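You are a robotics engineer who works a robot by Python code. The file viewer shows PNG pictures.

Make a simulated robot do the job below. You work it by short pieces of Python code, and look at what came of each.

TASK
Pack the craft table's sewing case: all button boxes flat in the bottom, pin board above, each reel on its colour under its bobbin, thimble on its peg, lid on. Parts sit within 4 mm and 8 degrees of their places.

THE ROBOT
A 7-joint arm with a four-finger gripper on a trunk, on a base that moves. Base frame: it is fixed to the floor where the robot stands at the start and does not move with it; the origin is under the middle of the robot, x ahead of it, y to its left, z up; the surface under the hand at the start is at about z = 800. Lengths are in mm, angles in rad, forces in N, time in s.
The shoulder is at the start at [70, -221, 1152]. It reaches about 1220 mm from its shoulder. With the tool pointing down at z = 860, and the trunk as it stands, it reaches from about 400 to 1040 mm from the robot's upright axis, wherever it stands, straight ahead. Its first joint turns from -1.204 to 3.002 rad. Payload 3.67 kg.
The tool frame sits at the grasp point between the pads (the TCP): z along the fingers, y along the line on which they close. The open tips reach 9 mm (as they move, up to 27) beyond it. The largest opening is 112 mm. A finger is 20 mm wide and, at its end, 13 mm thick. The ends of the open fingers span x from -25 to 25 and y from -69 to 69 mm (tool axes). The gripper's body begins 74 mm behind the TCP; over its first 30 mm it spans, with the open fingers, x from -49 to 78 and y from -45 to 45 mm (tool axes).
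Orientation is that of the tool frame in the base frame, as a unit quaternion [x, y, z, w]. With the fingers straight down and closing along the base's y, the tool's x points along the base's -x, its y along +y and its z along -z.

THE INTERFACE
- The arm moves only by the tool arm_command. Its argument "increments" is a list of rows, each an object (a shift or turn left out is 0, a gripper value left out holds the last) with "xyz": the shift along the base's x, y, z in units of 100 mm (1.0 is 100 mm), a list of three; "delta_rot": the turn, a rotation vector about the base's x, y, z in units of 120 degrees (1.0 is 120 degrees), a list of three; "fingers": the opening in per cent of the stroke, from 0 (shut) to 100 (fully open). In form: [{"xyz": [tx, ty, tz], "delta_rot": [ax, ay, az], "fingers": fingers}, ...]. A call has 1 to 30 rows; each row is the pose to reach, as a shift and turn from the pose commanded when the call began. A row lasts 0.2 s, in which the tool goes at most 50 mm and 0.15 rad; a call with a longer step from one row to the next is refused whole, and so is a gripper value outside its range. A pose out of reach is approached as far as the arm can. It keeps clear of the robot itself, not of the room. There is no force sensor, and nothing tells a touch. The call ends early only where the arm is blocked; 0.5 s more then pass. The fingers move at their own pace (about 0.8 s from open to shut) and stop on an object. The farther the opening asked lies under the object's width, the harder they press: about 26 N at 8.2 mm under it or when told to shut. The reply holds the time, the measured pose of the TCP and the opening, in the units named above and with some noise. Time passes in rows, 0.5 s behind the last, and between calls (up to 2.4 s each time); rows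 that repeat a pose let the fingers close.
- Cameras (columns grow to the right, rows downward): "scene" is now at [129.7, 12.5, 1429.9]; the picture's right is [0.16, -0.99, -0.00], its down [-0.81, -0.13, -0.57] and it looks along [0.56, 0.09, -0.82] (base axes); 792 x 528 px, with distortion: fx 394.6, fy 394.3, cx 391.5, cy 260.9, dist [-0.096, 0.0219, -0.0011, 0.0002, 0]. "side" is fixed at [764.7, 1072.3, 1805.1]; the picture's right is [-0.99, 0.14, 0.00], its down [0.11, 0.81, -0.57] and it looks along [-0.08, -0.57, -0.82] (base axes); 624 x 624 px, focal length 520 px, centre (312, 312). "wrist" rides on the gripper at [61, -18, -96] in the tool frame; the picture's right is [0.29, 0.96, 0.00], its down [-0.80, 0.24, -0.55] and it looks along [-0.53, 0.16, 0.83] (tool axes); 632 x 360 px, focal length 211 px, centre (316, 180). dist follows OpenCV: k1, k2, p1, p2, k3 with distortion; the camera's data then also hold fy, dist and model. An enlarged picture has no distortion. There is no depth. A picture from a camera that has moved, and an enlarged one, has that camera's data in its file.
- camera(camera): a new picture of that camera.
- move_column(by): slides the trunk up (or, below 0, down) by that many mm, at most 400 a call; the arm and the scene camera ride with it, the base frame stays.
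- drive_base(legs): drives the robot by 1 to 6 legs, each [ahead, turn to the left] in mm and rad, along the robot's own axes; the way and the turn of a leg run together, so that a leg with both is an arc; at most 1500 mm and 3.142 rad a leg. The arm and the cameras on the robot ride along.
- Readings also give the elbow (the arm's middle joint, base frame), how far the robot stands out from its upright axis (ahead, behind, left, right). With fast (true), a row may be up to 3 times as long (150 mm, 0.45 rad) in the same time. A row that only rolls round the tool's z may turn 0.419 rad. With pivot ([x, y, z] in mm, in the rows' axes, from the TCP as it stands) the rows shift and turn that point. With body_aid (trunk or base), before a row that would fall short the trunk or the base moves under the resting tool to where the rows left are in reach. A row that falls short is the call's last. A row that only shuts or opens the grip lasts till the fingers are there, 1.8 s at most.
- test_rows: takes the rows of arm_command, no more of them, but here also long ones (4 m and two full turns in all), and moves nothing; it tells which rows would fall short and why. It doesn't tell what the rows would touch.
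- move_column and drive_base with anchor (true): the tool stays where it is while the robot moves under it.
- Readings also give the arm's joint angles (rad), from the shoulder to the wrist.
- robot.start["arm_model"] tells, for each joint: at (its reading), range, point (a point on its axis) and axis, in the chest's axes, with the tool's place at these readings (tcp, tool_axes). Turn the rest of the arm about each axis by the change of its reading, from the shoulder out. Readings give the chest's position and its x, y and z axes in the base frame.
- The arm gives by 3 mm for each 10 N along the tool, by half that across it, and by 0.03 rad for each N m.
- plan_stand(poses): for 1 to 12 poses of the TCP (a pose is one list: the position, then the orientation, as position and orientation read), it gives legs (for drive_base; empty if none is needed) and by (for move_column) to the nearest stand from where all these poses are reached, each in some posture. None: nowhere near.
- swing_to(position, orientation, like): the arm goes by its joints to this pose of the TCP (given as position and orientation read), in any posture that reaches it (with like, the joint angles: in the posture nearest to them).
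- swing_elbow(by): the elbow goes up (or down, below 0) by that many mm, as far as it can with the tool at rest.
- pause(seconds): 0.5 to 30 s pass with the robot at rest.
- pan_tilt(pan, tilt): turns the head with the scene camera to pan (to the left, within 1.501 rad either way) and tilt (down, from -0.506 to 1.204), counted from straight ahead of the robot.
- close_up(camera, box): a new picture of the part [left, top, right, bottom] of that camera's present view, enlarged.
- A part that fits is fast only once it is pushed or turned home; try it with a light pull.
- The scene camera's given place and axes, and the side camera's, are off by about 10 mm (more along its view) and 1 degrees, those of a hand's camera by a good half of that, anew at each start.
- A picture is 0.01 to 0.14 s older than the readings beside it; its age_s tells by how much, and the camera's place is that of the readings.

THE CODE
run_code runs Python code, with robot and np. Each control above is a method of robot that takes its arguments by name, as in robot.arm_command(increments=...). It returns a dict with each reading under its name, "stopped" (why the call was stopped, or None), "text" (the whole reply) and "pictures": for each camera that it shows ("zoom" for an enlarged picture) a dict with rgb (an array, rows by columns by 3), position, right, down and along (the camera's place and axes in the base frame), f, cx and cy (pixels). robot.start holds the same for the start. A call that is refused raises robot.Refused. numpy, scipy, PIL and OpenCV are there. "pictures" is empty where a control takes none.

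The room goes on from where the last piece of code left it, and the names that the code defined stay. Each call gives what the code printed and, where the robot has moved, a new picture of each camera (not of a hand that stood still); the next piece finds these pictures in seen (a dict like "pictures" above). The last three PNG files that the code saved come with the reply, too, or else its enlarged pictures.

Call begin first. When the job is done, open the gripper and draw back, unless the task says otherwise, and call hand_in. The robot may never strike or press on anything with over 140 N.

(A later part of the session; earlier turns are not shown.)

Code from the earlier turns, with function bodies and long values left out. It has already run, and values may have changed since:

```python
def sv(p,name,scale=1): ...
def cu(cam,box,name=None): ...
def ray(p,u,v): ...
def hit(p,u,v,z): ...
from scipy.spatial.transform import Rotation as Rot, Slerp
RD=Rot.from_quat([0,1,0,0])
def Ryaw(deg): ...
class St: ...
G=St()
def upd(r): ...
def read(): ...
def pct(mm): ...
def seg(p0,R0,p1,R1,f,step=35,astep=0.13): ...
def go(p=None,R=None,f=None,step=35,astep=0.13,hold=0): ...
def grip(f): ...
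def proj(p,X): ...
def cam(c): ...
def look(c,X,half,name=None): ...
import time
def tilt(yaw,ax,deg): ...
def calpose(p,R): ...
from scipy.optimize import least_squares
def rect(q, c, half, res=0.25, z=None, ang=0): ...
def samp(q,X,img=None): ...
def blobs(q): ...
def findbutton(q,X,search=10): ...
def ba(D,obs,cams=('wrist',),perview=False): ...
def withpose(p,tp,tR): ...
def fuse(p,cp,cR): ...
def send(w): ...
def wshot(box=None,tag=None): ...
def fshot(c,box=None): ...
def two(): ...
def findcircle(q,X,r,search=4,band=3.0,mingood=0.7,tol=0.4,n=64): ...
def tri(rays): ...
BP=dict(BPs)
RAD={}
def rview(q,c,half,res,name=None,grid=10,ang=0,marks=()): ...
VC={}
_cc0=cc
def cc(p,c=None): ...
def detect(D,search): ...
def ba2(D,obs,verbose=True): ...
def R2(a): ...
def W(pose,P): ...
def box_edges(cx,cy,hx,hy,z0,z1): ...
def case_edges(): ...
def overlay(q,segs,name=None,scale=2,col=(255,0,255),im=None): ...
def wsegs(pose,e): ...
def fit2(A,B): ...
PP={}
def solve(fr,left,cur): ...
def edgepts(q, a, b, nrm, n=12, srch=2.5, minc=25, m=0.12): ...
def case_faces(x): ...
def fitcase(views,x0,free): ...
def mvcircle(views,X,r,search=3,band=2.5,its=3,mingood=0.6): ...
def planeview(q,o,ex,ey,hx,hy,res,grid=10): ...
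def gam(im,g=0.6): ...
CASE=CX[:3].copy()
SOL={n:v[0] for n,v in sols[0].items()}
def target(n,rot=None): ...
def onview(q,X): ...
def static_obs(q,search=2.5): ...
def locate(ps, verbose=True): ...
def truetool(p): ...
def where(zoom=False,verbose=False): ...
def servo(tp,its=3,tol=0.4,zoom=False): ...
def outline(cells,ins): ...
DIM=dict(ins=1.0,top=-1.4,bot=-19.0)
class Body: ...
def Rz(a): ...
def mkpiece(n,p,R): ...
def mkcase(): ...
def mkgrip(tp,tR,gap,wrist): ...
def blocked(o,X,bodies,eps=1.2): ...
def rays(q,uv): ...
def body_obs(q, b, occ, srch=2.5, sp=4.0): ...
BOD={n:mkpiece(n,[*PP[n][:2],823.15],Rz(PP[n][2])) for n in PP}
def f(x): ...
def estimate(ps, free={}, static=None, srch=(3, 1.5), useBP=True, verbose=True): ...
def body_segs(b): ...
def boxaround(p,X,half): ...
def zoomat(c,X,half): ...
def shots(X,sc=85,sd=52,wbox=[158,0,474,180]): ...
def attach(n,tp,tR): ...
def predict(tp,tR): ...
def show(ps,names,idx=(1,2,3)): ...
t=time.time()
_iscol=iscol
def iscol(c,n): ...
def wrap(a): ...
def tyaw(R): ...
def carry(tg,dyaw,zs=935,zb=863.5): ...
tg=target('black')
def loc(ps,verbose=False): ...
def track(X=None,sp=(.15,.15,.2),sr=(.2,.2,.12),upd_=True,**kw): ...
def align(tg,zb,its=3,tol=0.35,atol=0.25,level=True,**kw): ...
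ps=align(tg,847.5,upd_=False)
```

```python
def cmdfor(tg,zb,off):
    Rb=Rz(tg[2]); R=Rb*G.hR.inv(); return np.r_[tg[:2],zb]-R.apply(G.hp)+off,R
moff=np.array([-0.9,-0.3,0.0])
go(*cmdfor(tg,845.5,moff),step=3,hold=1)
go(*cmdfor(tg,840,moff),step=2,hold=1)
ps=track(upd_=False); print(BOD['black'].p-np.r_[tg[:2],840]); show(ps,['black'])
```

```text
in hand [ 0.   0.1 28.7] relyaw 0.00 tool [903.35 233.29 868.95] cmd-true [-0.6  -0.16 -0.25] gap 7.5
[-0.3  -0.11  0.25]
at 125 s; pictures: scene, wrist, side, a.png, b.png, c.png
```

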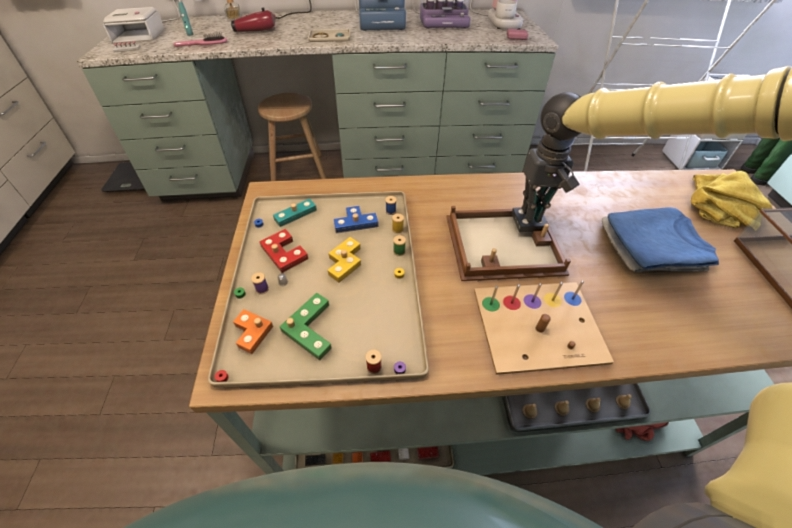

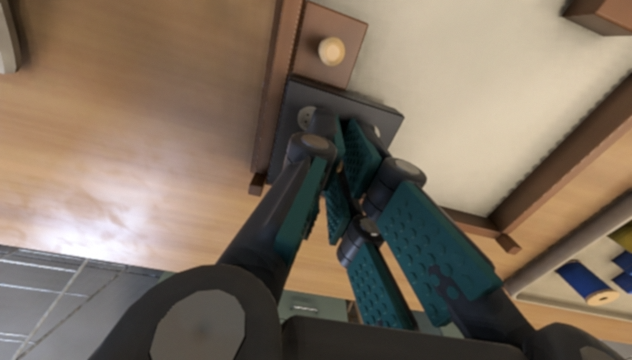

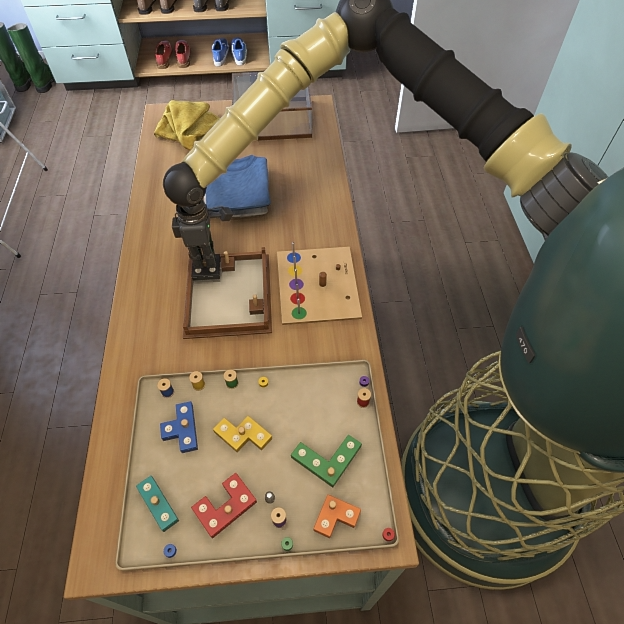

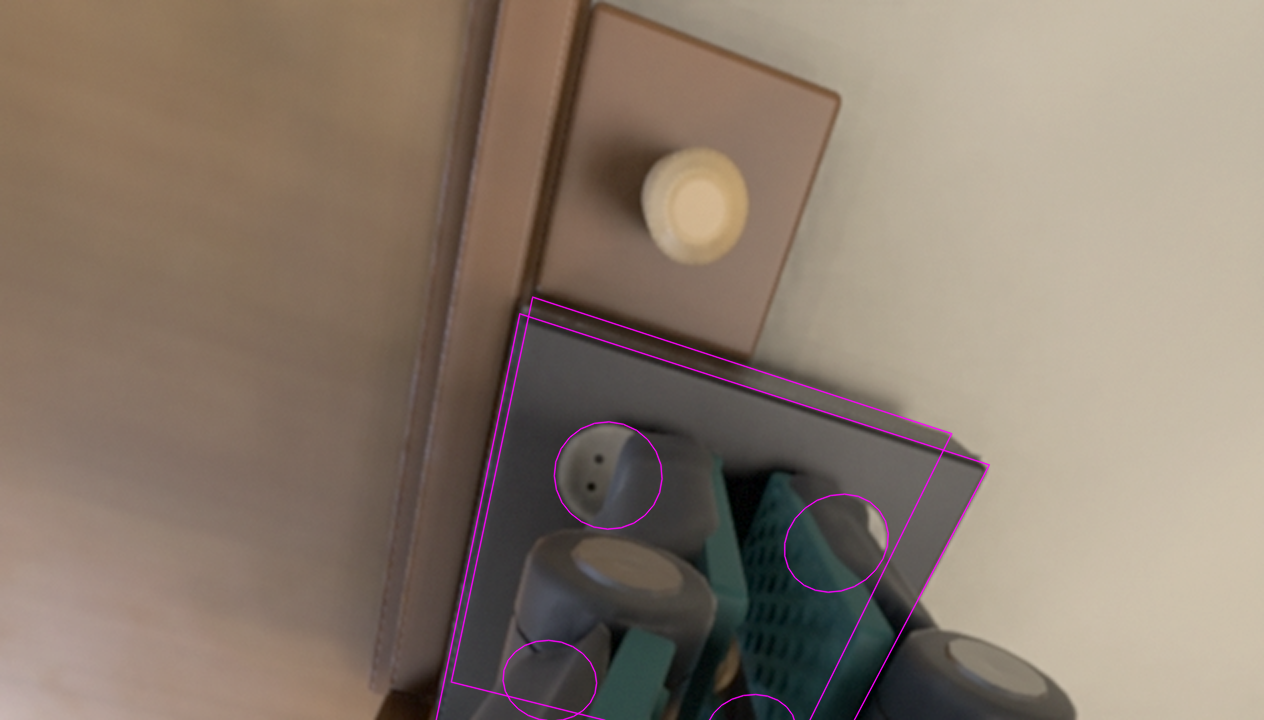

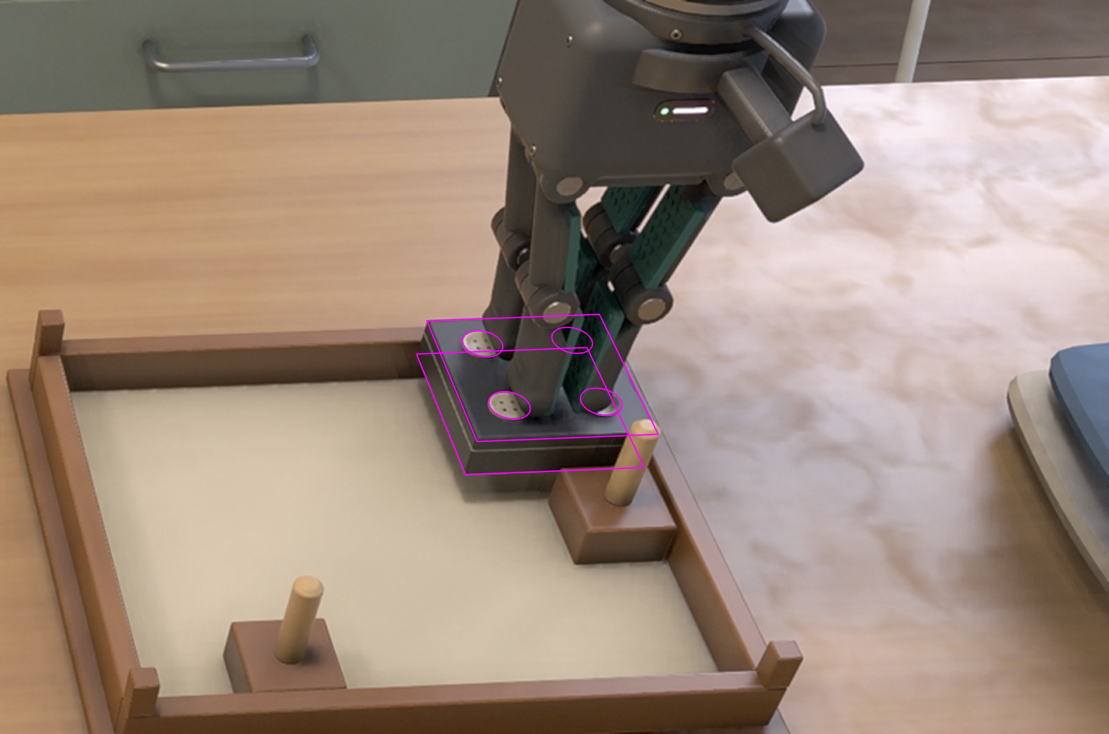

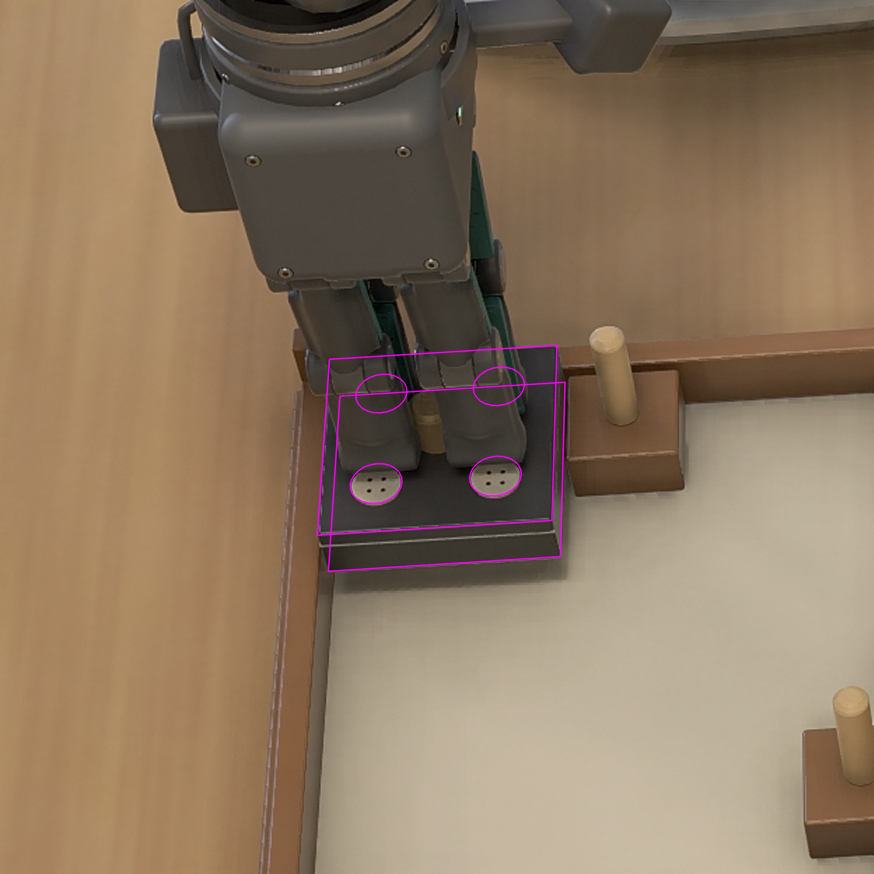

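```python
def incase(b):
    return np.r_[R2(-CASE[2])@(b.p[:2]-CASE[:2]),b.p[2],wrap(b.yaw()-CASE[2])]
def release(n,open_mm=19,up=45):
    grip(pct(open_mm)); G.held=None
    go(G.cp+[0,0,14],step=5); go(G.cp+[0,0,up-14],step=15,hold=2)
    ps=shots(BOD[n].p); estimate(ps,{n:((1,1,1),(.5,.5,1.5))},srch=(2.5,1.2)); G.ps=ps
    print(n,'in case',incase(BOD[n]),'want',SOL[n]); return ps
go(*cmdfor(tg,826.8,moff+[.1,.1,0]),step=3,hold=1)
ps=track(upd_=False,sc=0,sd=0); print(BOD['black'].p-np.r_[tg[:2],826.8])
ps=release('black'); show(ps,['black'])
```

```text
in hand [ 0.   0.1 28.7] relyaw 0.00 tool [903.53 233.8  856.57] cmd-true [-0.68 -0.57 -1.07] gap 7.3
[-0.09  0.4   1.07]
   black [903.2  233.36 826.05] yaw -3.63 tilt [-0.02  0.04] moved [-0.37 -0.57 -1.82] sd [0.07 0.11 0.15] [0.28 0.25 0.2 ]
   {'wr:black': ((17, 2), 0.06), 'wr:case': ((71, 0), 0.11), 'sc:black': ((19, 3), 0.03), 'sc:case': ((121, 0), 0.08), 'si:black': ((18, 3), 0.04)}
black in case [ 50.55 -68.2  826.05  -0.04] want (51, -68, 0)
at 129 s; pictures: scene, wrist, side, a.png, b.png, c.png
```

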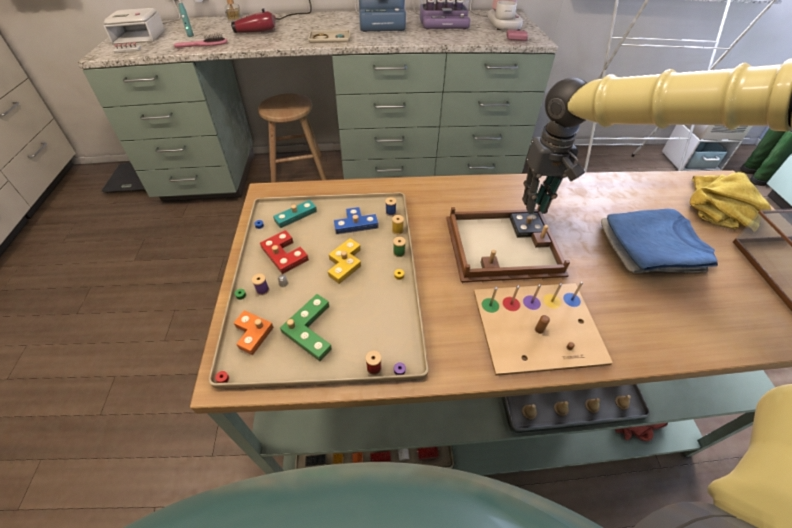

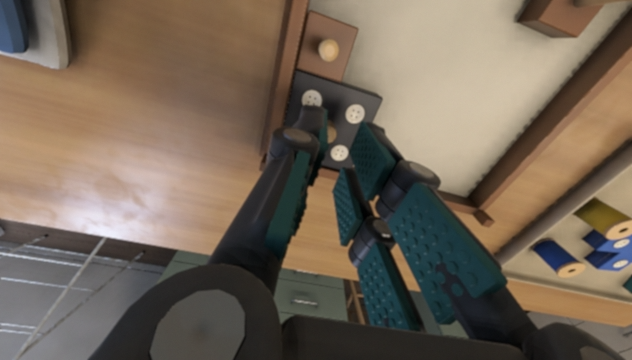

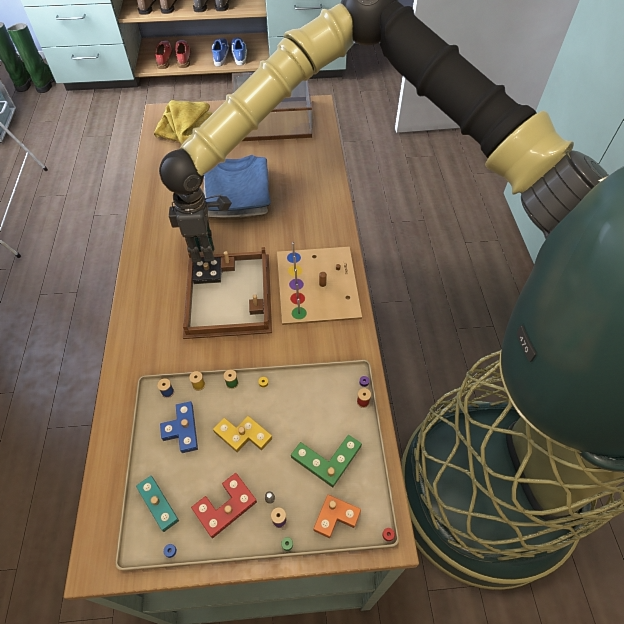

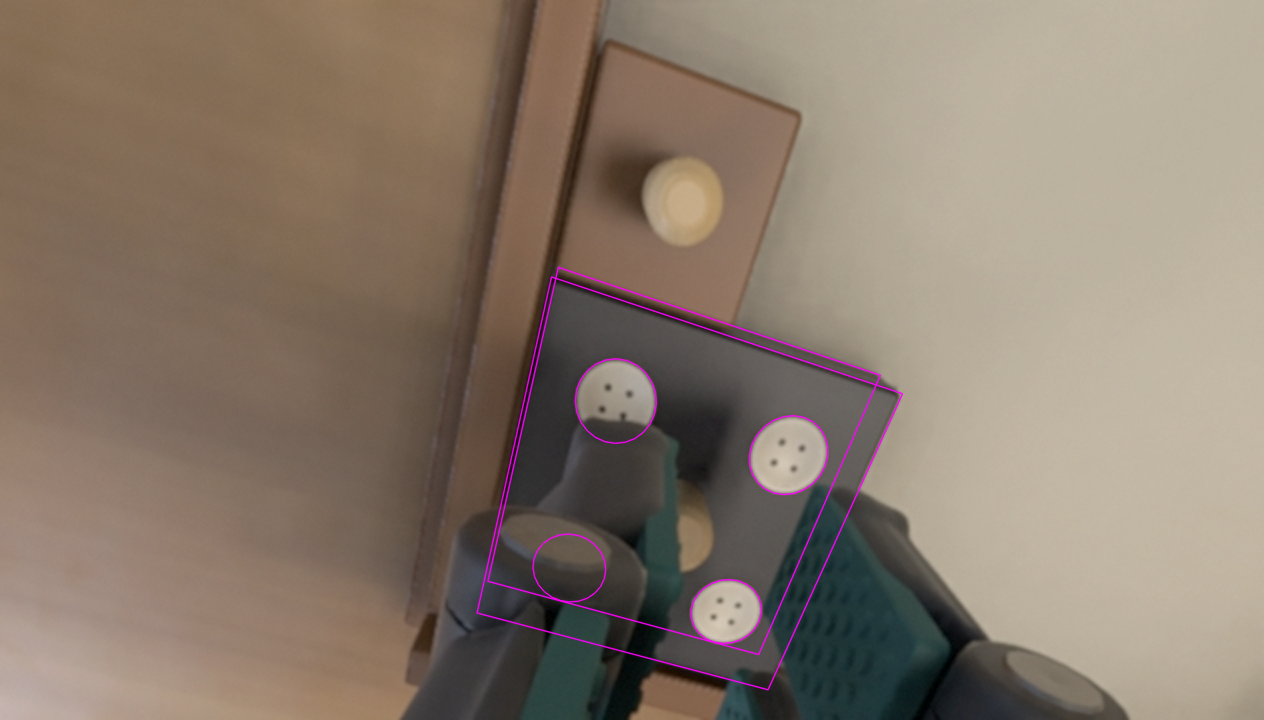

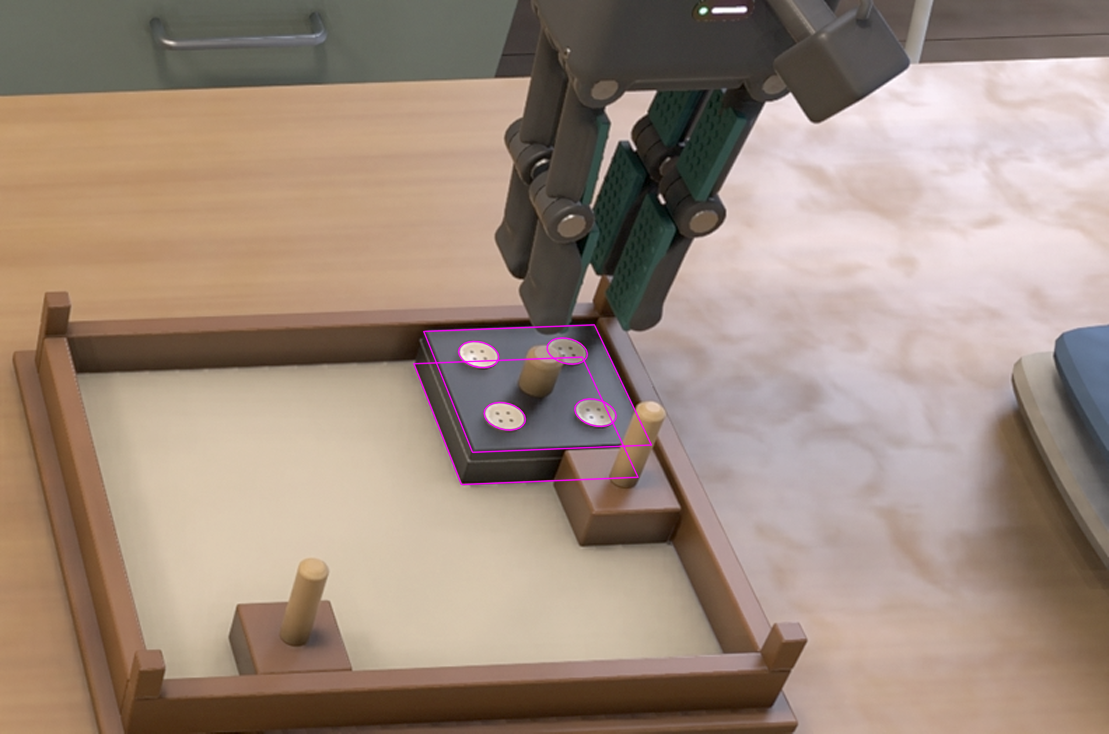

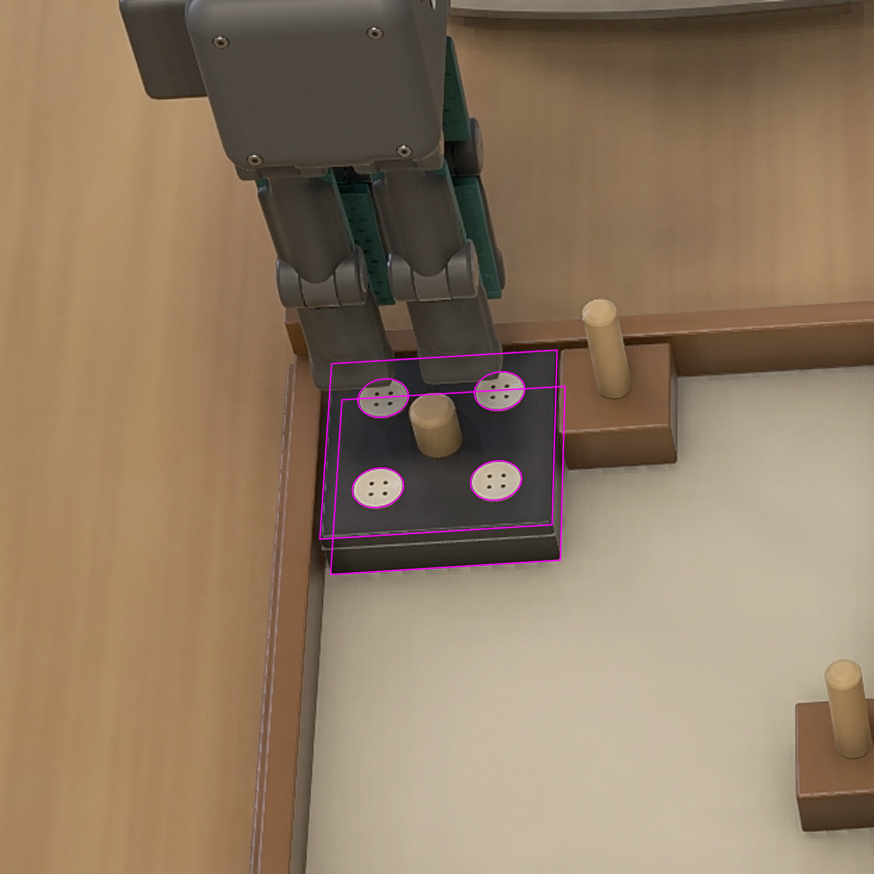

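```python
def travel(p1,yaw1,zs=935,f=None):
    f=G.f if f is None else f
    if G.cp[2]<zs: go([*G.cp[:2],zs],step=25)
    y0=tyaw(G.cR); 
    if y0<-110: y0+=360
    dy=yaw1-y0; a=G.cp.copy(); b_=np.r_[p1[:2],zs]; R0=G.cR
    n=int(1.2*(max(np.ceil(abs(dy)/7),np.ceil(np.linalg.norm(b_-a)/33),2)+1)); sm=lambda t:(0.6*t+0.4*(3*t*t-2*t**3))
    tl=(Ryaw(y0)*R0.inv()).as_rotvec()
    send([(a+(b_-a)*sm(k/n),Rz(dy*sm(k/n))*Rot.from_rotvec(tl*k/n)*R0,f) for k in range(1,n+1)])
    go(p1,Ryaw(yaw1),step=18,hold=2); print('elbow',G.r['elbow'],G.r['joint angles'])
def meas(zoom=True):
    ws=[wshot()]+([wshot([158,0,474,180])] if zoom else []); loc(ws); G.ws=ws; G.tp,G.tR=truetool(ws[0]); G.off=G.cp-G.tp
    return G.off
def pick(n,yaw,zg=852):
    b=BOD[n]; xy=b.p[:2].copy(); G.held=None
    travel(np.r_[xy,876],yaw,f=22); o=[meas()]
    go(np.r_[xy,860]+o[0],step=6,hold=1); o.append(meas())
    go(np.r_[xy,zg]+np.mean(o,0),step=4,hold=1); o.append(meas())
    e=np.r_[xy,zg]-G.tp; print('offs',np.array(o),'err',e)
    for i in range(2):
        if np.abs(e).max()>0.7:
            go(np.r_[xy,zg]+np.mean(o[1:],0),hold=1); o.append(meas()); e=np.r_[xy,zg]-G.tp; print('err',e)
    attach(n,G.tp,G.tR); G.hp[:2]=0
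    grip(pct(2.0)); print('gap',G.gap)
    assert 6.3<G.gap<8.8
    go(G.cp+[0,0,22],step=5,hold=2)
    return track(sp=(.5,.5,.5),sr=(1,1,1))
ps=pick('green',BOD['green'].yaw()+90); show(ps,['green'])
```

```text
elbow [673.0, 373.2, 1371.3] [2.037, 0.208, 0.97, 2.054, -1.33, -0.951, 0.84]
offs [[ 0.41  1.73 -0.62]
 [ 0.1  -0.32 -0.65]
 [-0.29 -0.25 -0.8 ]] err [-0.54 -0.95 -0.17]
err [-0.24 -0.74 -0.33]
err [-0.35  0.41 -0.31]
gap 7.1
   green [682.7  772.65 845.17] yaw -44.35 tilt [-0.03  0.14] moved [-0.02  0.44  0.08] sd [0.21 0.11 0.32] [0.31 0.19 0.09]
   {'wr:green': ((88, 4), 0.09), 'sc:green': ((27, 2), 0.08)}
   in hand [-0.15  0.2  29.13] relyaw -90.25 tool [682.81 772.46 874.3 ] cmd-true [ 0.25 -0.34 -1.13] gap 6.6
at 144 s; pictures: scene, wrist, side, a.png, b.png, c.png
```

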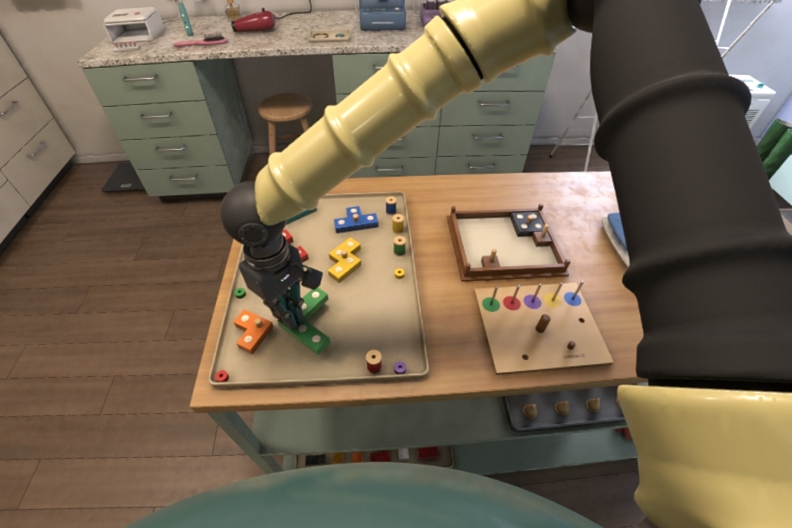

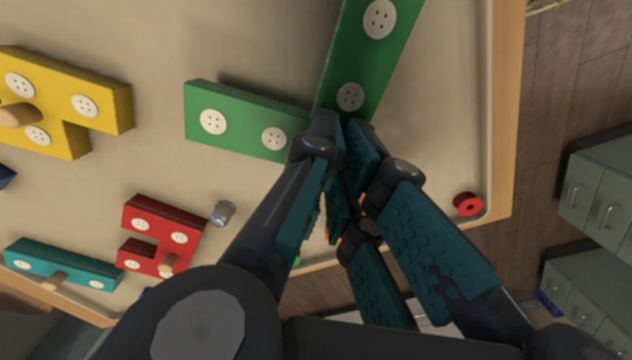

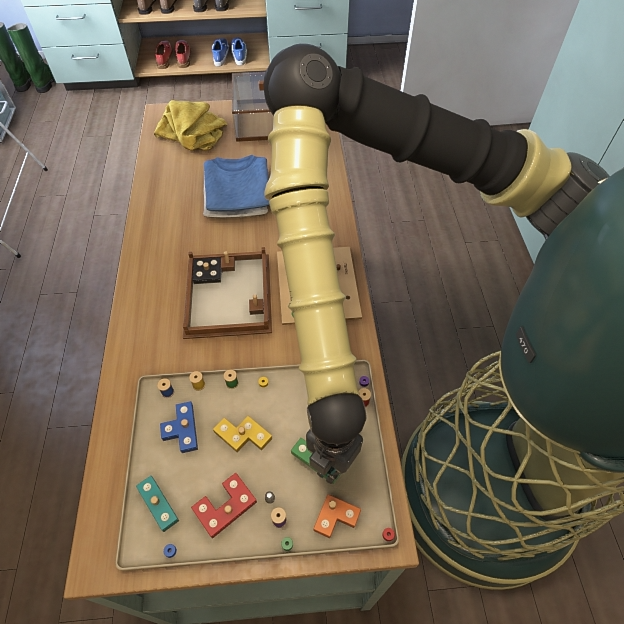

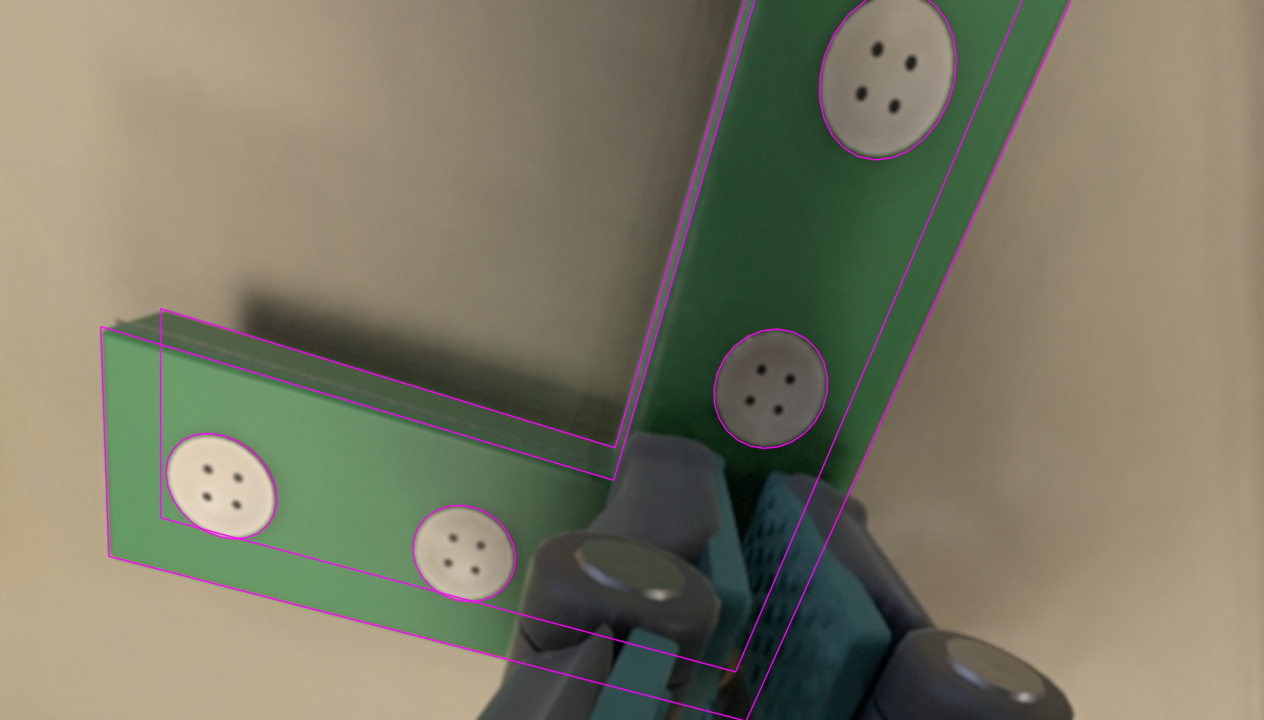

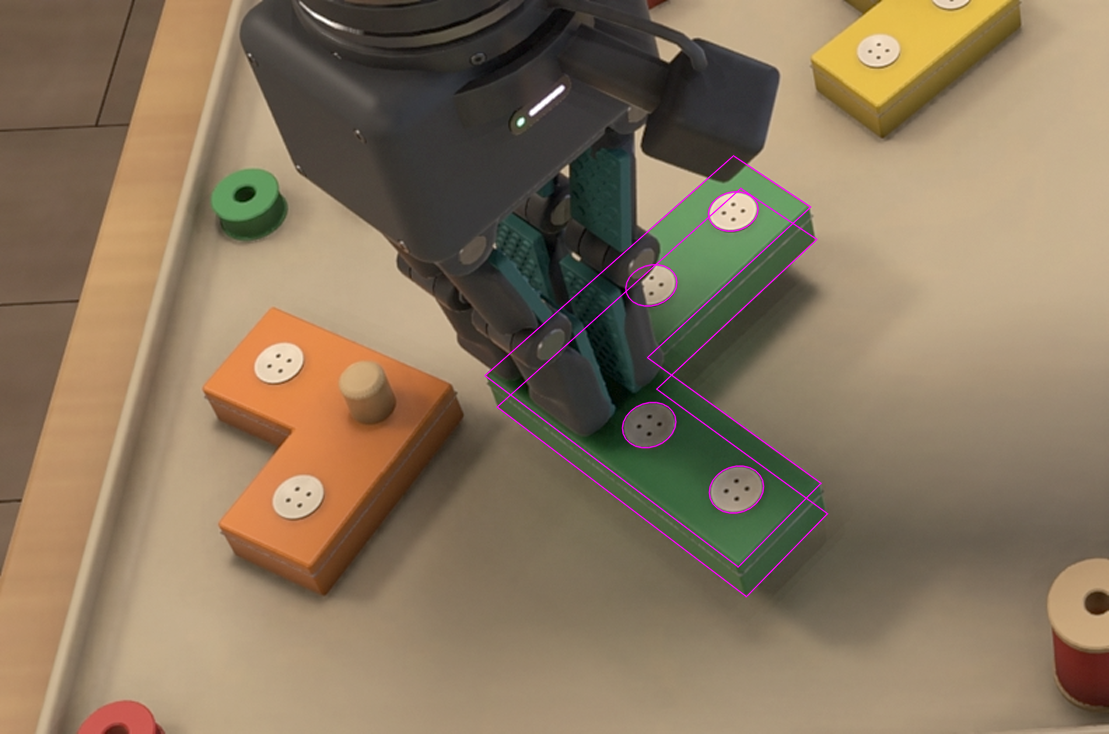

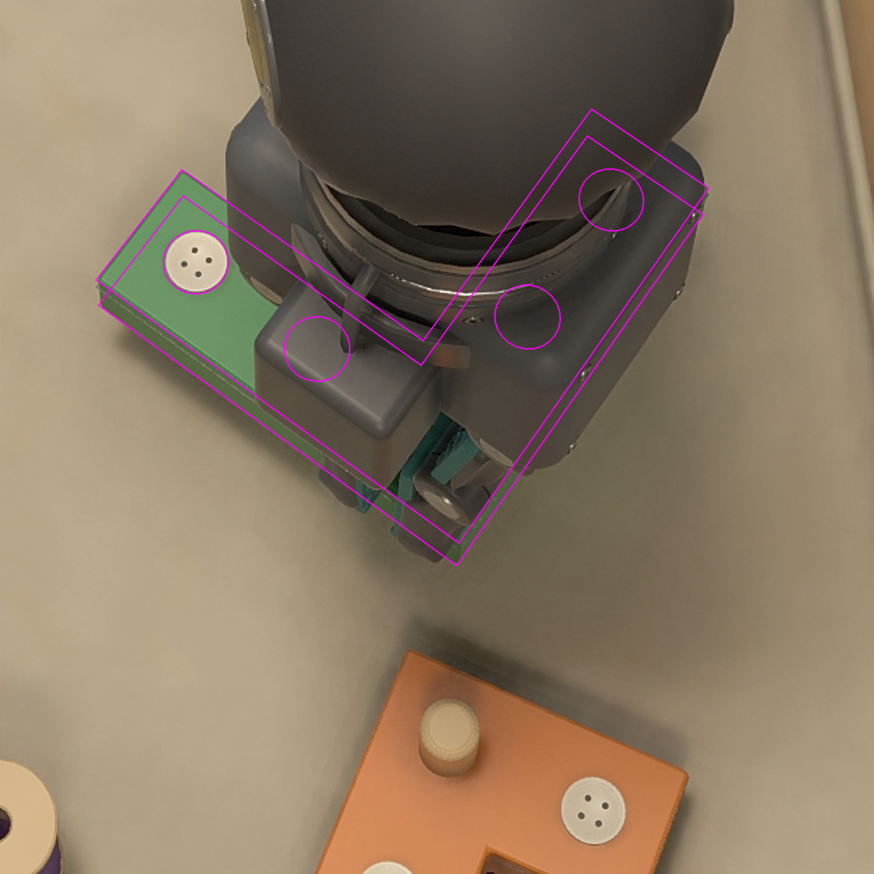

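```python
def report(tg,zb):
    b=BOD[G.held]; e=np.r_[tg[:2],zb]-b.p; a=wrap(tg[2]-b.yaw())
    C=np.array([[*f[0],f[3]] for f in b.faces]); dc=(b.w(C)-(Rz(tg[2]).apply(C)+np.r_[tg[:2],zb]))
    dl=dc[:,:2]@R2(CASE[2])
    print(' ERR',e,'yaw %.2f'%a,'tilt',b.tilt(),'worst corner %.2f'%np.abs(dl).max()); return np.abs(dl).max(),e
def hover(n,rot=None,bias=(0,0)):
    tg=target(n,rot); tg[:2]+=R2(CASE[2])@bias; G.tg=tg
    carry(tg,wrap(tg[2]-BOD[n].yaw()))
    track(sp=(.4,.4,.4),sr=(.6,.6,.6)); G.o=[G.off]; report(tg,863.5)
    for zb in (850,847,846.5,846.5):
        go(*cmdfor(tg,zb,np.mean(G.o[-4:],0)),step=5,hold=1); ps=track(); G.o.append(G.off); w,e=report(tg,zb)
        if zb<848 and w<0.7: break
    return ps
def insert(zs=(840,)):
    for zb in zs:
        go(*cmdfor(G.tg,zb,np.mean(G.o[-4:],0)),step=2.5,hold=1); ps=track(sp=(.4,.4,.6),sr=(.6,.6,.4)); w,e=report(G.tg,zb)
        if abs(e[2])>1.6 or np.abs(BOD[G.held].tilt()).max()>1.0: print('CAUGHT?'); G.ok=False; return ps
        G.o.append(G.off)
    G.ok=True; return ps
ps=hover('green'); show(ps,['green'])
```

```text
elbow [447.5, 3.2, 1285.6] [2.168, 1.084, 0.737, 1.993, -1.435, -1.203, -0.733]
   green [789.38 293.01 864.87] yaw -3.26 tilt [ 0.06 -0.24] moved [ 0.01 -0.06  0.17] sd [0.07 0.09 0.17] [0.21 0.16 0.07]
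   {'wr:green': ((73, 4), 0.02), 'wr:case': ((43, 0), 0.09), 'sc:green': ((14, 1), 0.08), 'sc:case': ((84, 0), 0.08), 'si:green': ((42, 2), 0.09)}
   in hand [-0.11  0.16 29.  ] relyaw -90.11 tool [789.6  292.86 893.88] cmd-true [-1.33 -1.16 -1.25] gap 6.6
 ERR [-1.31 -1.15 -1.37] yaw -0.32 tilt [ 0.06 -0.24] worst corner 1.78
   green [787.89 292.04 849.9 ] yaw -3.76 tilt [ 0.19 -0.12] moved [-0.05 -0.01  0.07] sd [0.06 0.08 0.12] [0.14 0.12 0.06]
   {'wr:green': ((72, 4), 0.09), 'wr:case': ((38, 0), 0.11), 'sc:green': ((1, 1), 0.02), 'sc:case': ((98, 0), 0.09), 'si:green': ((42, 2), 0.11)}
   in hand [-0.09  0.2  28.89] relyaw -90.13 tool [788.17 291.9  878.79] cmd-true [-1.25 -1.23 -1.03] gap 6.6
 ERR [ 0.19 -0.18  0.1 ] yaw 0.18 tilt [ 0.19 -0.12] worst corner 0.52
   green [786.98 291.49 847.3 ] yaw -3.72 tilt [ 0.18 -0.08] moved [-0.04  0.02 -0.04] sd [0.06 0.07 0.12] [0.14 0.11 0.06]
   {'wr:green': ((74, 4), 0.09), 'wr:case': ((37, 0), 0.1), 'sc:green': ((6, 1), 0.09), 'sc:case': ((97, 0), 0.11), 'si:green': ((39, 2), 0.14)}
   in hand [-0.09  0.19 28.87] relyaw -90.10 tool [787.25 291.37 876.17] cmd-true [-0.28 -0.78 -1.42] gap 6.6
 ERR [ 1.09  0.37 -0.3 ] yaw 0.13 tilt [ 0.18 -0.08] worst corner 1.33
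   green [787.23 290.84 846.52] yaw -3.72 tilt [ 0.24 -0.1 ] moved [-0.04  0.03 -0.05] sd [0.06 0.08 0.12] [0.14 0.12 0.06]
   {'wr:green': ((71, 4), 0.08), 'wr:case': ((38, 0), 0.16), 'sc:green': ((7, 1), 0.14), 'sc:case': ((95, 0), 0.1), 'si:green': ((39, 2), 0.1)}
   in hand [-0.09  0.21 28.86] relyaw -90.10 tool [787.53 290.71 875.38] cmd-true [-0.23  0.02 -1.24] gap 6.6
 ERR [ 0.85  1.02 -0.02] yaw 0.14 tilt [ 0.24 -0.1 ] worst corner 1.24
   green [787.68 291.26 846.89] yaw -3.72 tilt [ 0.25 -0.11] moved [-0.03  0.02 -0.04] sd [0.06 0.08 0.12] [0.14 0.12 0.06]
   {'wr:green': ((71, 4), 0.09), 'wr:case': ((37, 0), 0.08), 'sc:green': ((3, 1), 0.13), 'sc:case': ((94, 0), 0.08), 'si:green': ((40, 2), 0.1)}
   in hand [-0.09  0.21 28.83] relyaw -90.10 tool [787.98 291.13 875.72] cmd-true [-0.5  -0.13 -1.6 ] gap 6.6
 ERR [ 0.39  0.61 -0.39] yaw 0.14 tilt [ 0.25 -0.11] worst corner 0.80
at 157 s; pictures: scene, wrist, side, a.png, b.png, c.png
```

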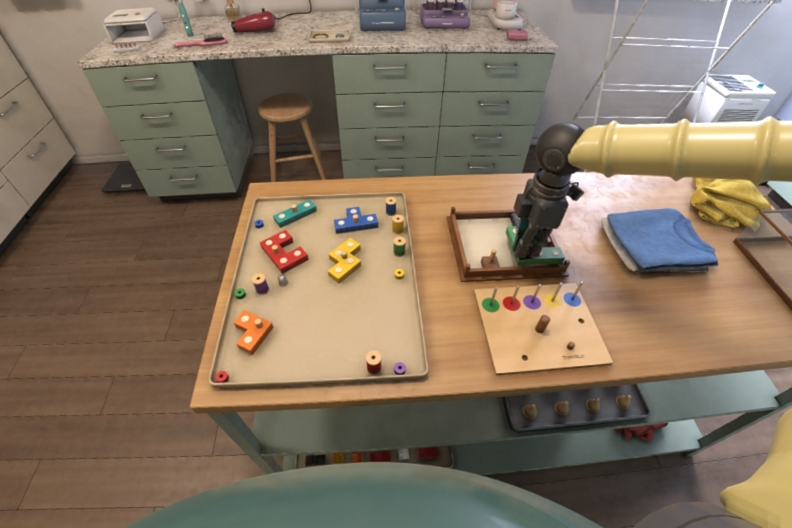

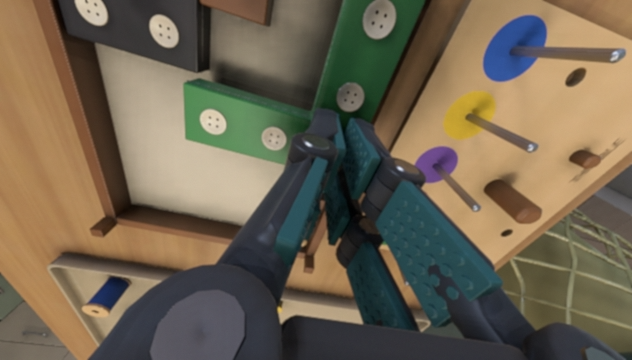

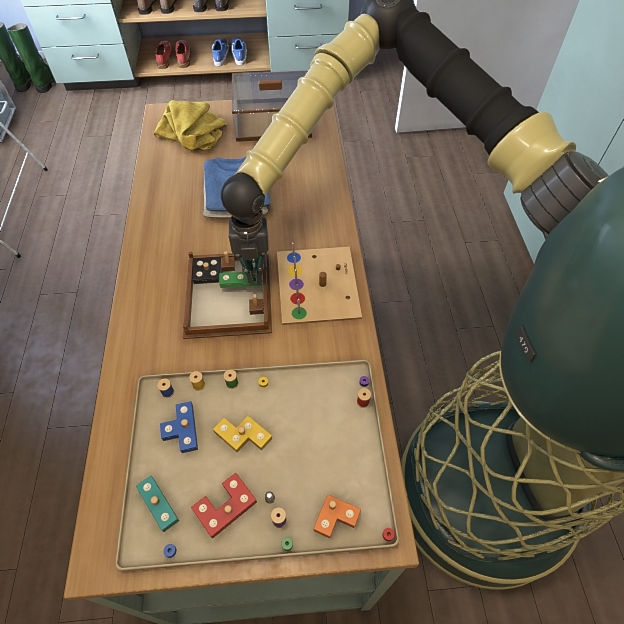

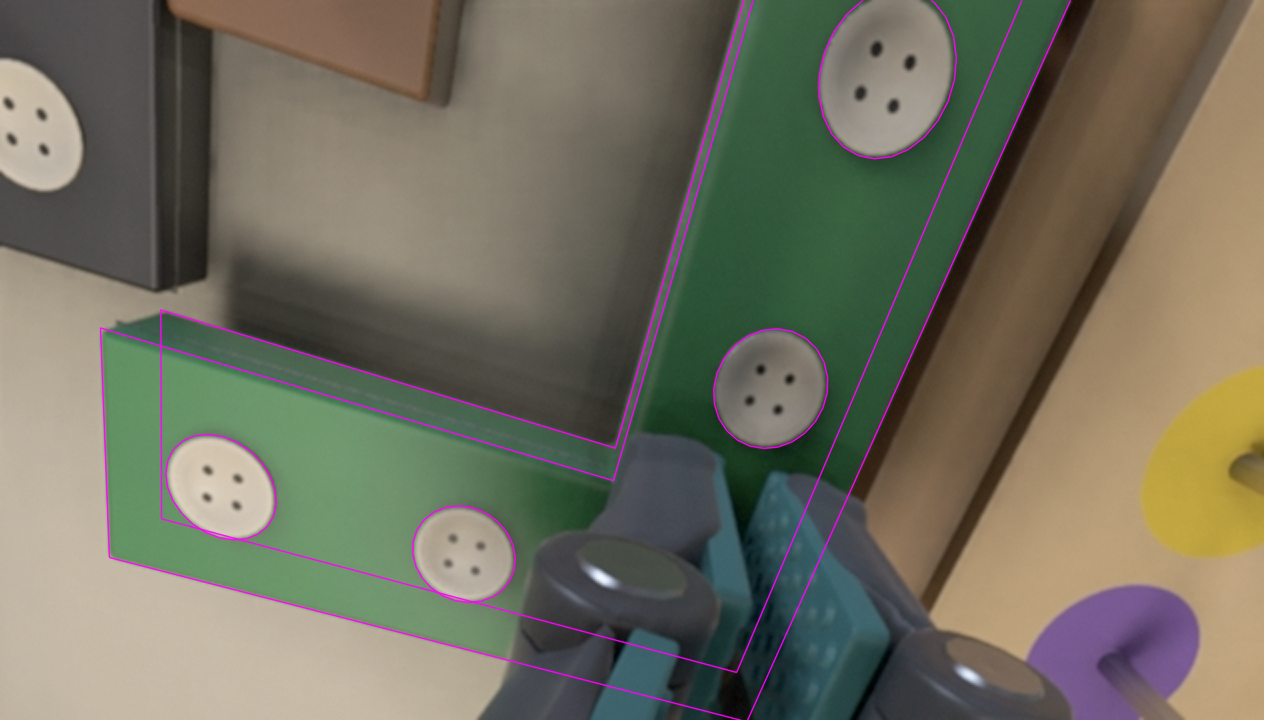

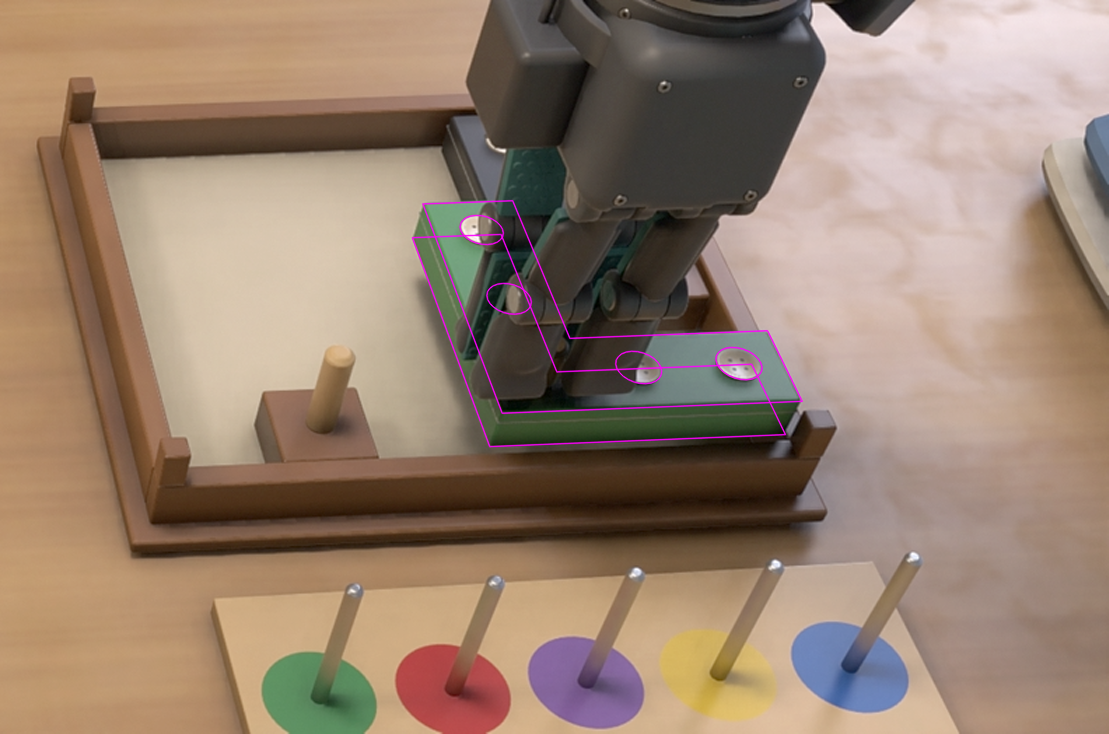

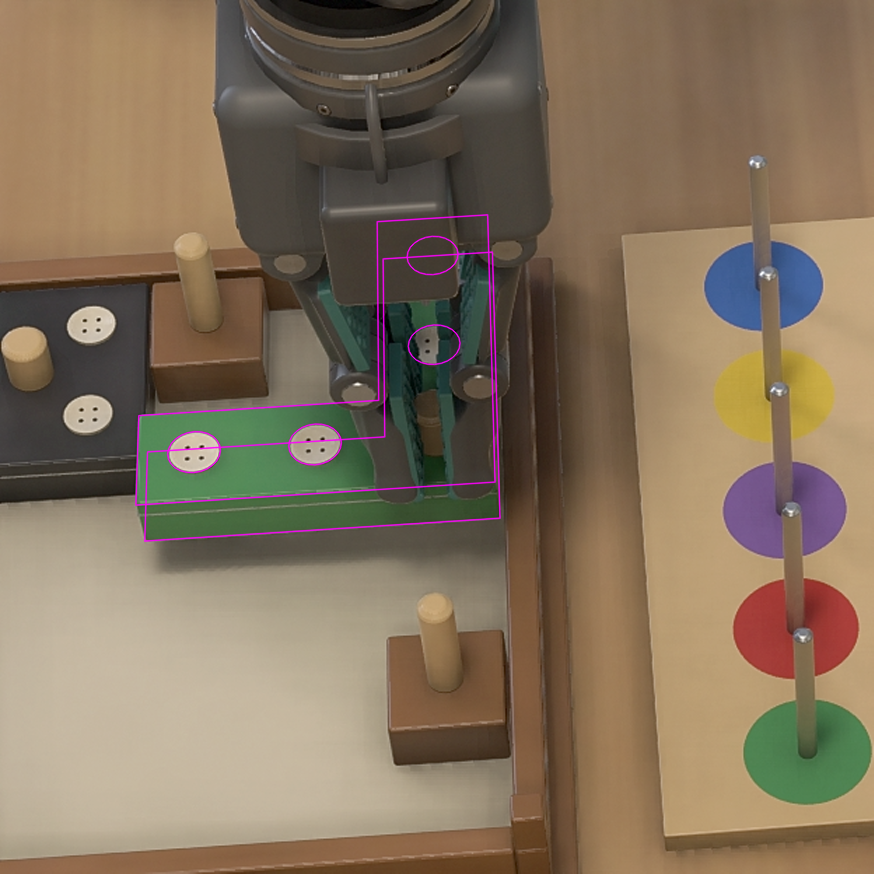

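```python
def insert(zs=(840,),bias=(0,0),dyaw=0):
    tg=G.tg.copy(); tg[:2]+=R2(CASE[2])@bias; tg[2]+=dyaw
    for zb in zs:
        off=np.average(G.o[-3:],0,weights=[1,2,3][-len(G.o[-3:]):])
        p,R=cmdfor(tg,zb,off)
        if G.cp[2]-p[2]>3 and np.abs(p-G.cp)[:2].max()>0.3: w_=seg(G.cp,G.cR,np.r_[p[:2],G.cp[2]],R,G.f)*2+seg(np.r_[p[:2],G.cp[2]],R,p,R,G.f,2.5)
        else: w_=seg(G.cp,G.cR,p,R,G.f,2.5)
        send(w_+[w_[-1]]); ps=track(sp=(.4,.4,.6),sr=(.6,.6,.4)); w,e=report(G.tg,zb)
        if abs(e[2])>1.6 or np.abs(BOD[G.held].tilt()).max()>1.0: print('CAUGHT?'); G.ok=False; return ps
        G.o.append(G.off)
    G.ok=True; return ps
ps=insert((840,),bias=(0.8,0.8),dyaw=.14)
if G.ok: ps=insert((830,826.6),dyaw=.14)
show(ps,['green'])
```

```text
green [788.7  293.11 839.34] yaw -3.71 tilt [ 0.25 -0.07] moved [-0.02  0.06 -0.07] sd [0.07 0.09 0.18] [0.21 0.17 0.08]
   {'wr:green': ((60, 4), 0.09), 'wr:case': ((41, 0), 0.01), 'sc:green': ((0, 1), 0.1), 'sc:case': ((81, 0), 0.09), 'si:green': ((41, 2), 0.08)}
   in hand [-0.12  0.19 28.82] relyaw -90.11 tool [788.97 292.95 868.16] cmd-true [-0.24 -0.6  -0.78] gap 6.6
 ERR [-0.62 -1.25  0.66] yaw 0.13 tilt [ 0.25 -0.07] worst corner 1.34
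   green [786.95 291.55 829.11] yaw -3.53 tilt [ 0.05 -0.21] moved [ 0.05 -0.01 -0.24] sd [0.07 0.09 0.19] [0.22 0.18 0.07]
   {'wr:green': ((55, 4), 0.02), 'wr:case': ((38, 0), 0.07), 'sc:green': ((0, 1), 0.06), 'sc:case': ((80, 0), 0.09), 'si:green': ((40, 2), 0.01)}
   in hand [-0.12  0.13 29.07] relyaw -89.96 tool [787.11 291.38 858.18] cmd-true [ 0.78  0.02 -0.49] gap 6.6
 ERR [1.13 0.31 0.89] yaw -0.05 tilt [ 0.05 -0.21] worst corner 1.14
   green [788.16 292.54 826.31] yaw -3.59 tilt [ 0.07 -0.1 ] moved [ 0.02  0.03 -0.01] sd [0.07 0.09 0.2 ] [0.23 0.18 0.08]
   {'wr:green': ((58, 4), 0.04), 'wr:case': ((38, 0), 0.05), 'sc:green': ((0, 1), 0.07), 'sc:case': ((79, 0), 0.1), 'si:green': ((41, 2), 0.07)}
   in hand [-0.15  0.12 29.12] relyaw -89.99 tool [788.33 292.4  855.43] cmd-true [ 0.11 -0.81 -0.53] gap 6.6
 ERR [-0.08 -0.67  0.29] yaw 0.00 tilt [ 0.07 -0.1 ] worst corner 0.71
at 161 s; pictures: scene, wrist, side, a.png, b.png, c.png
```

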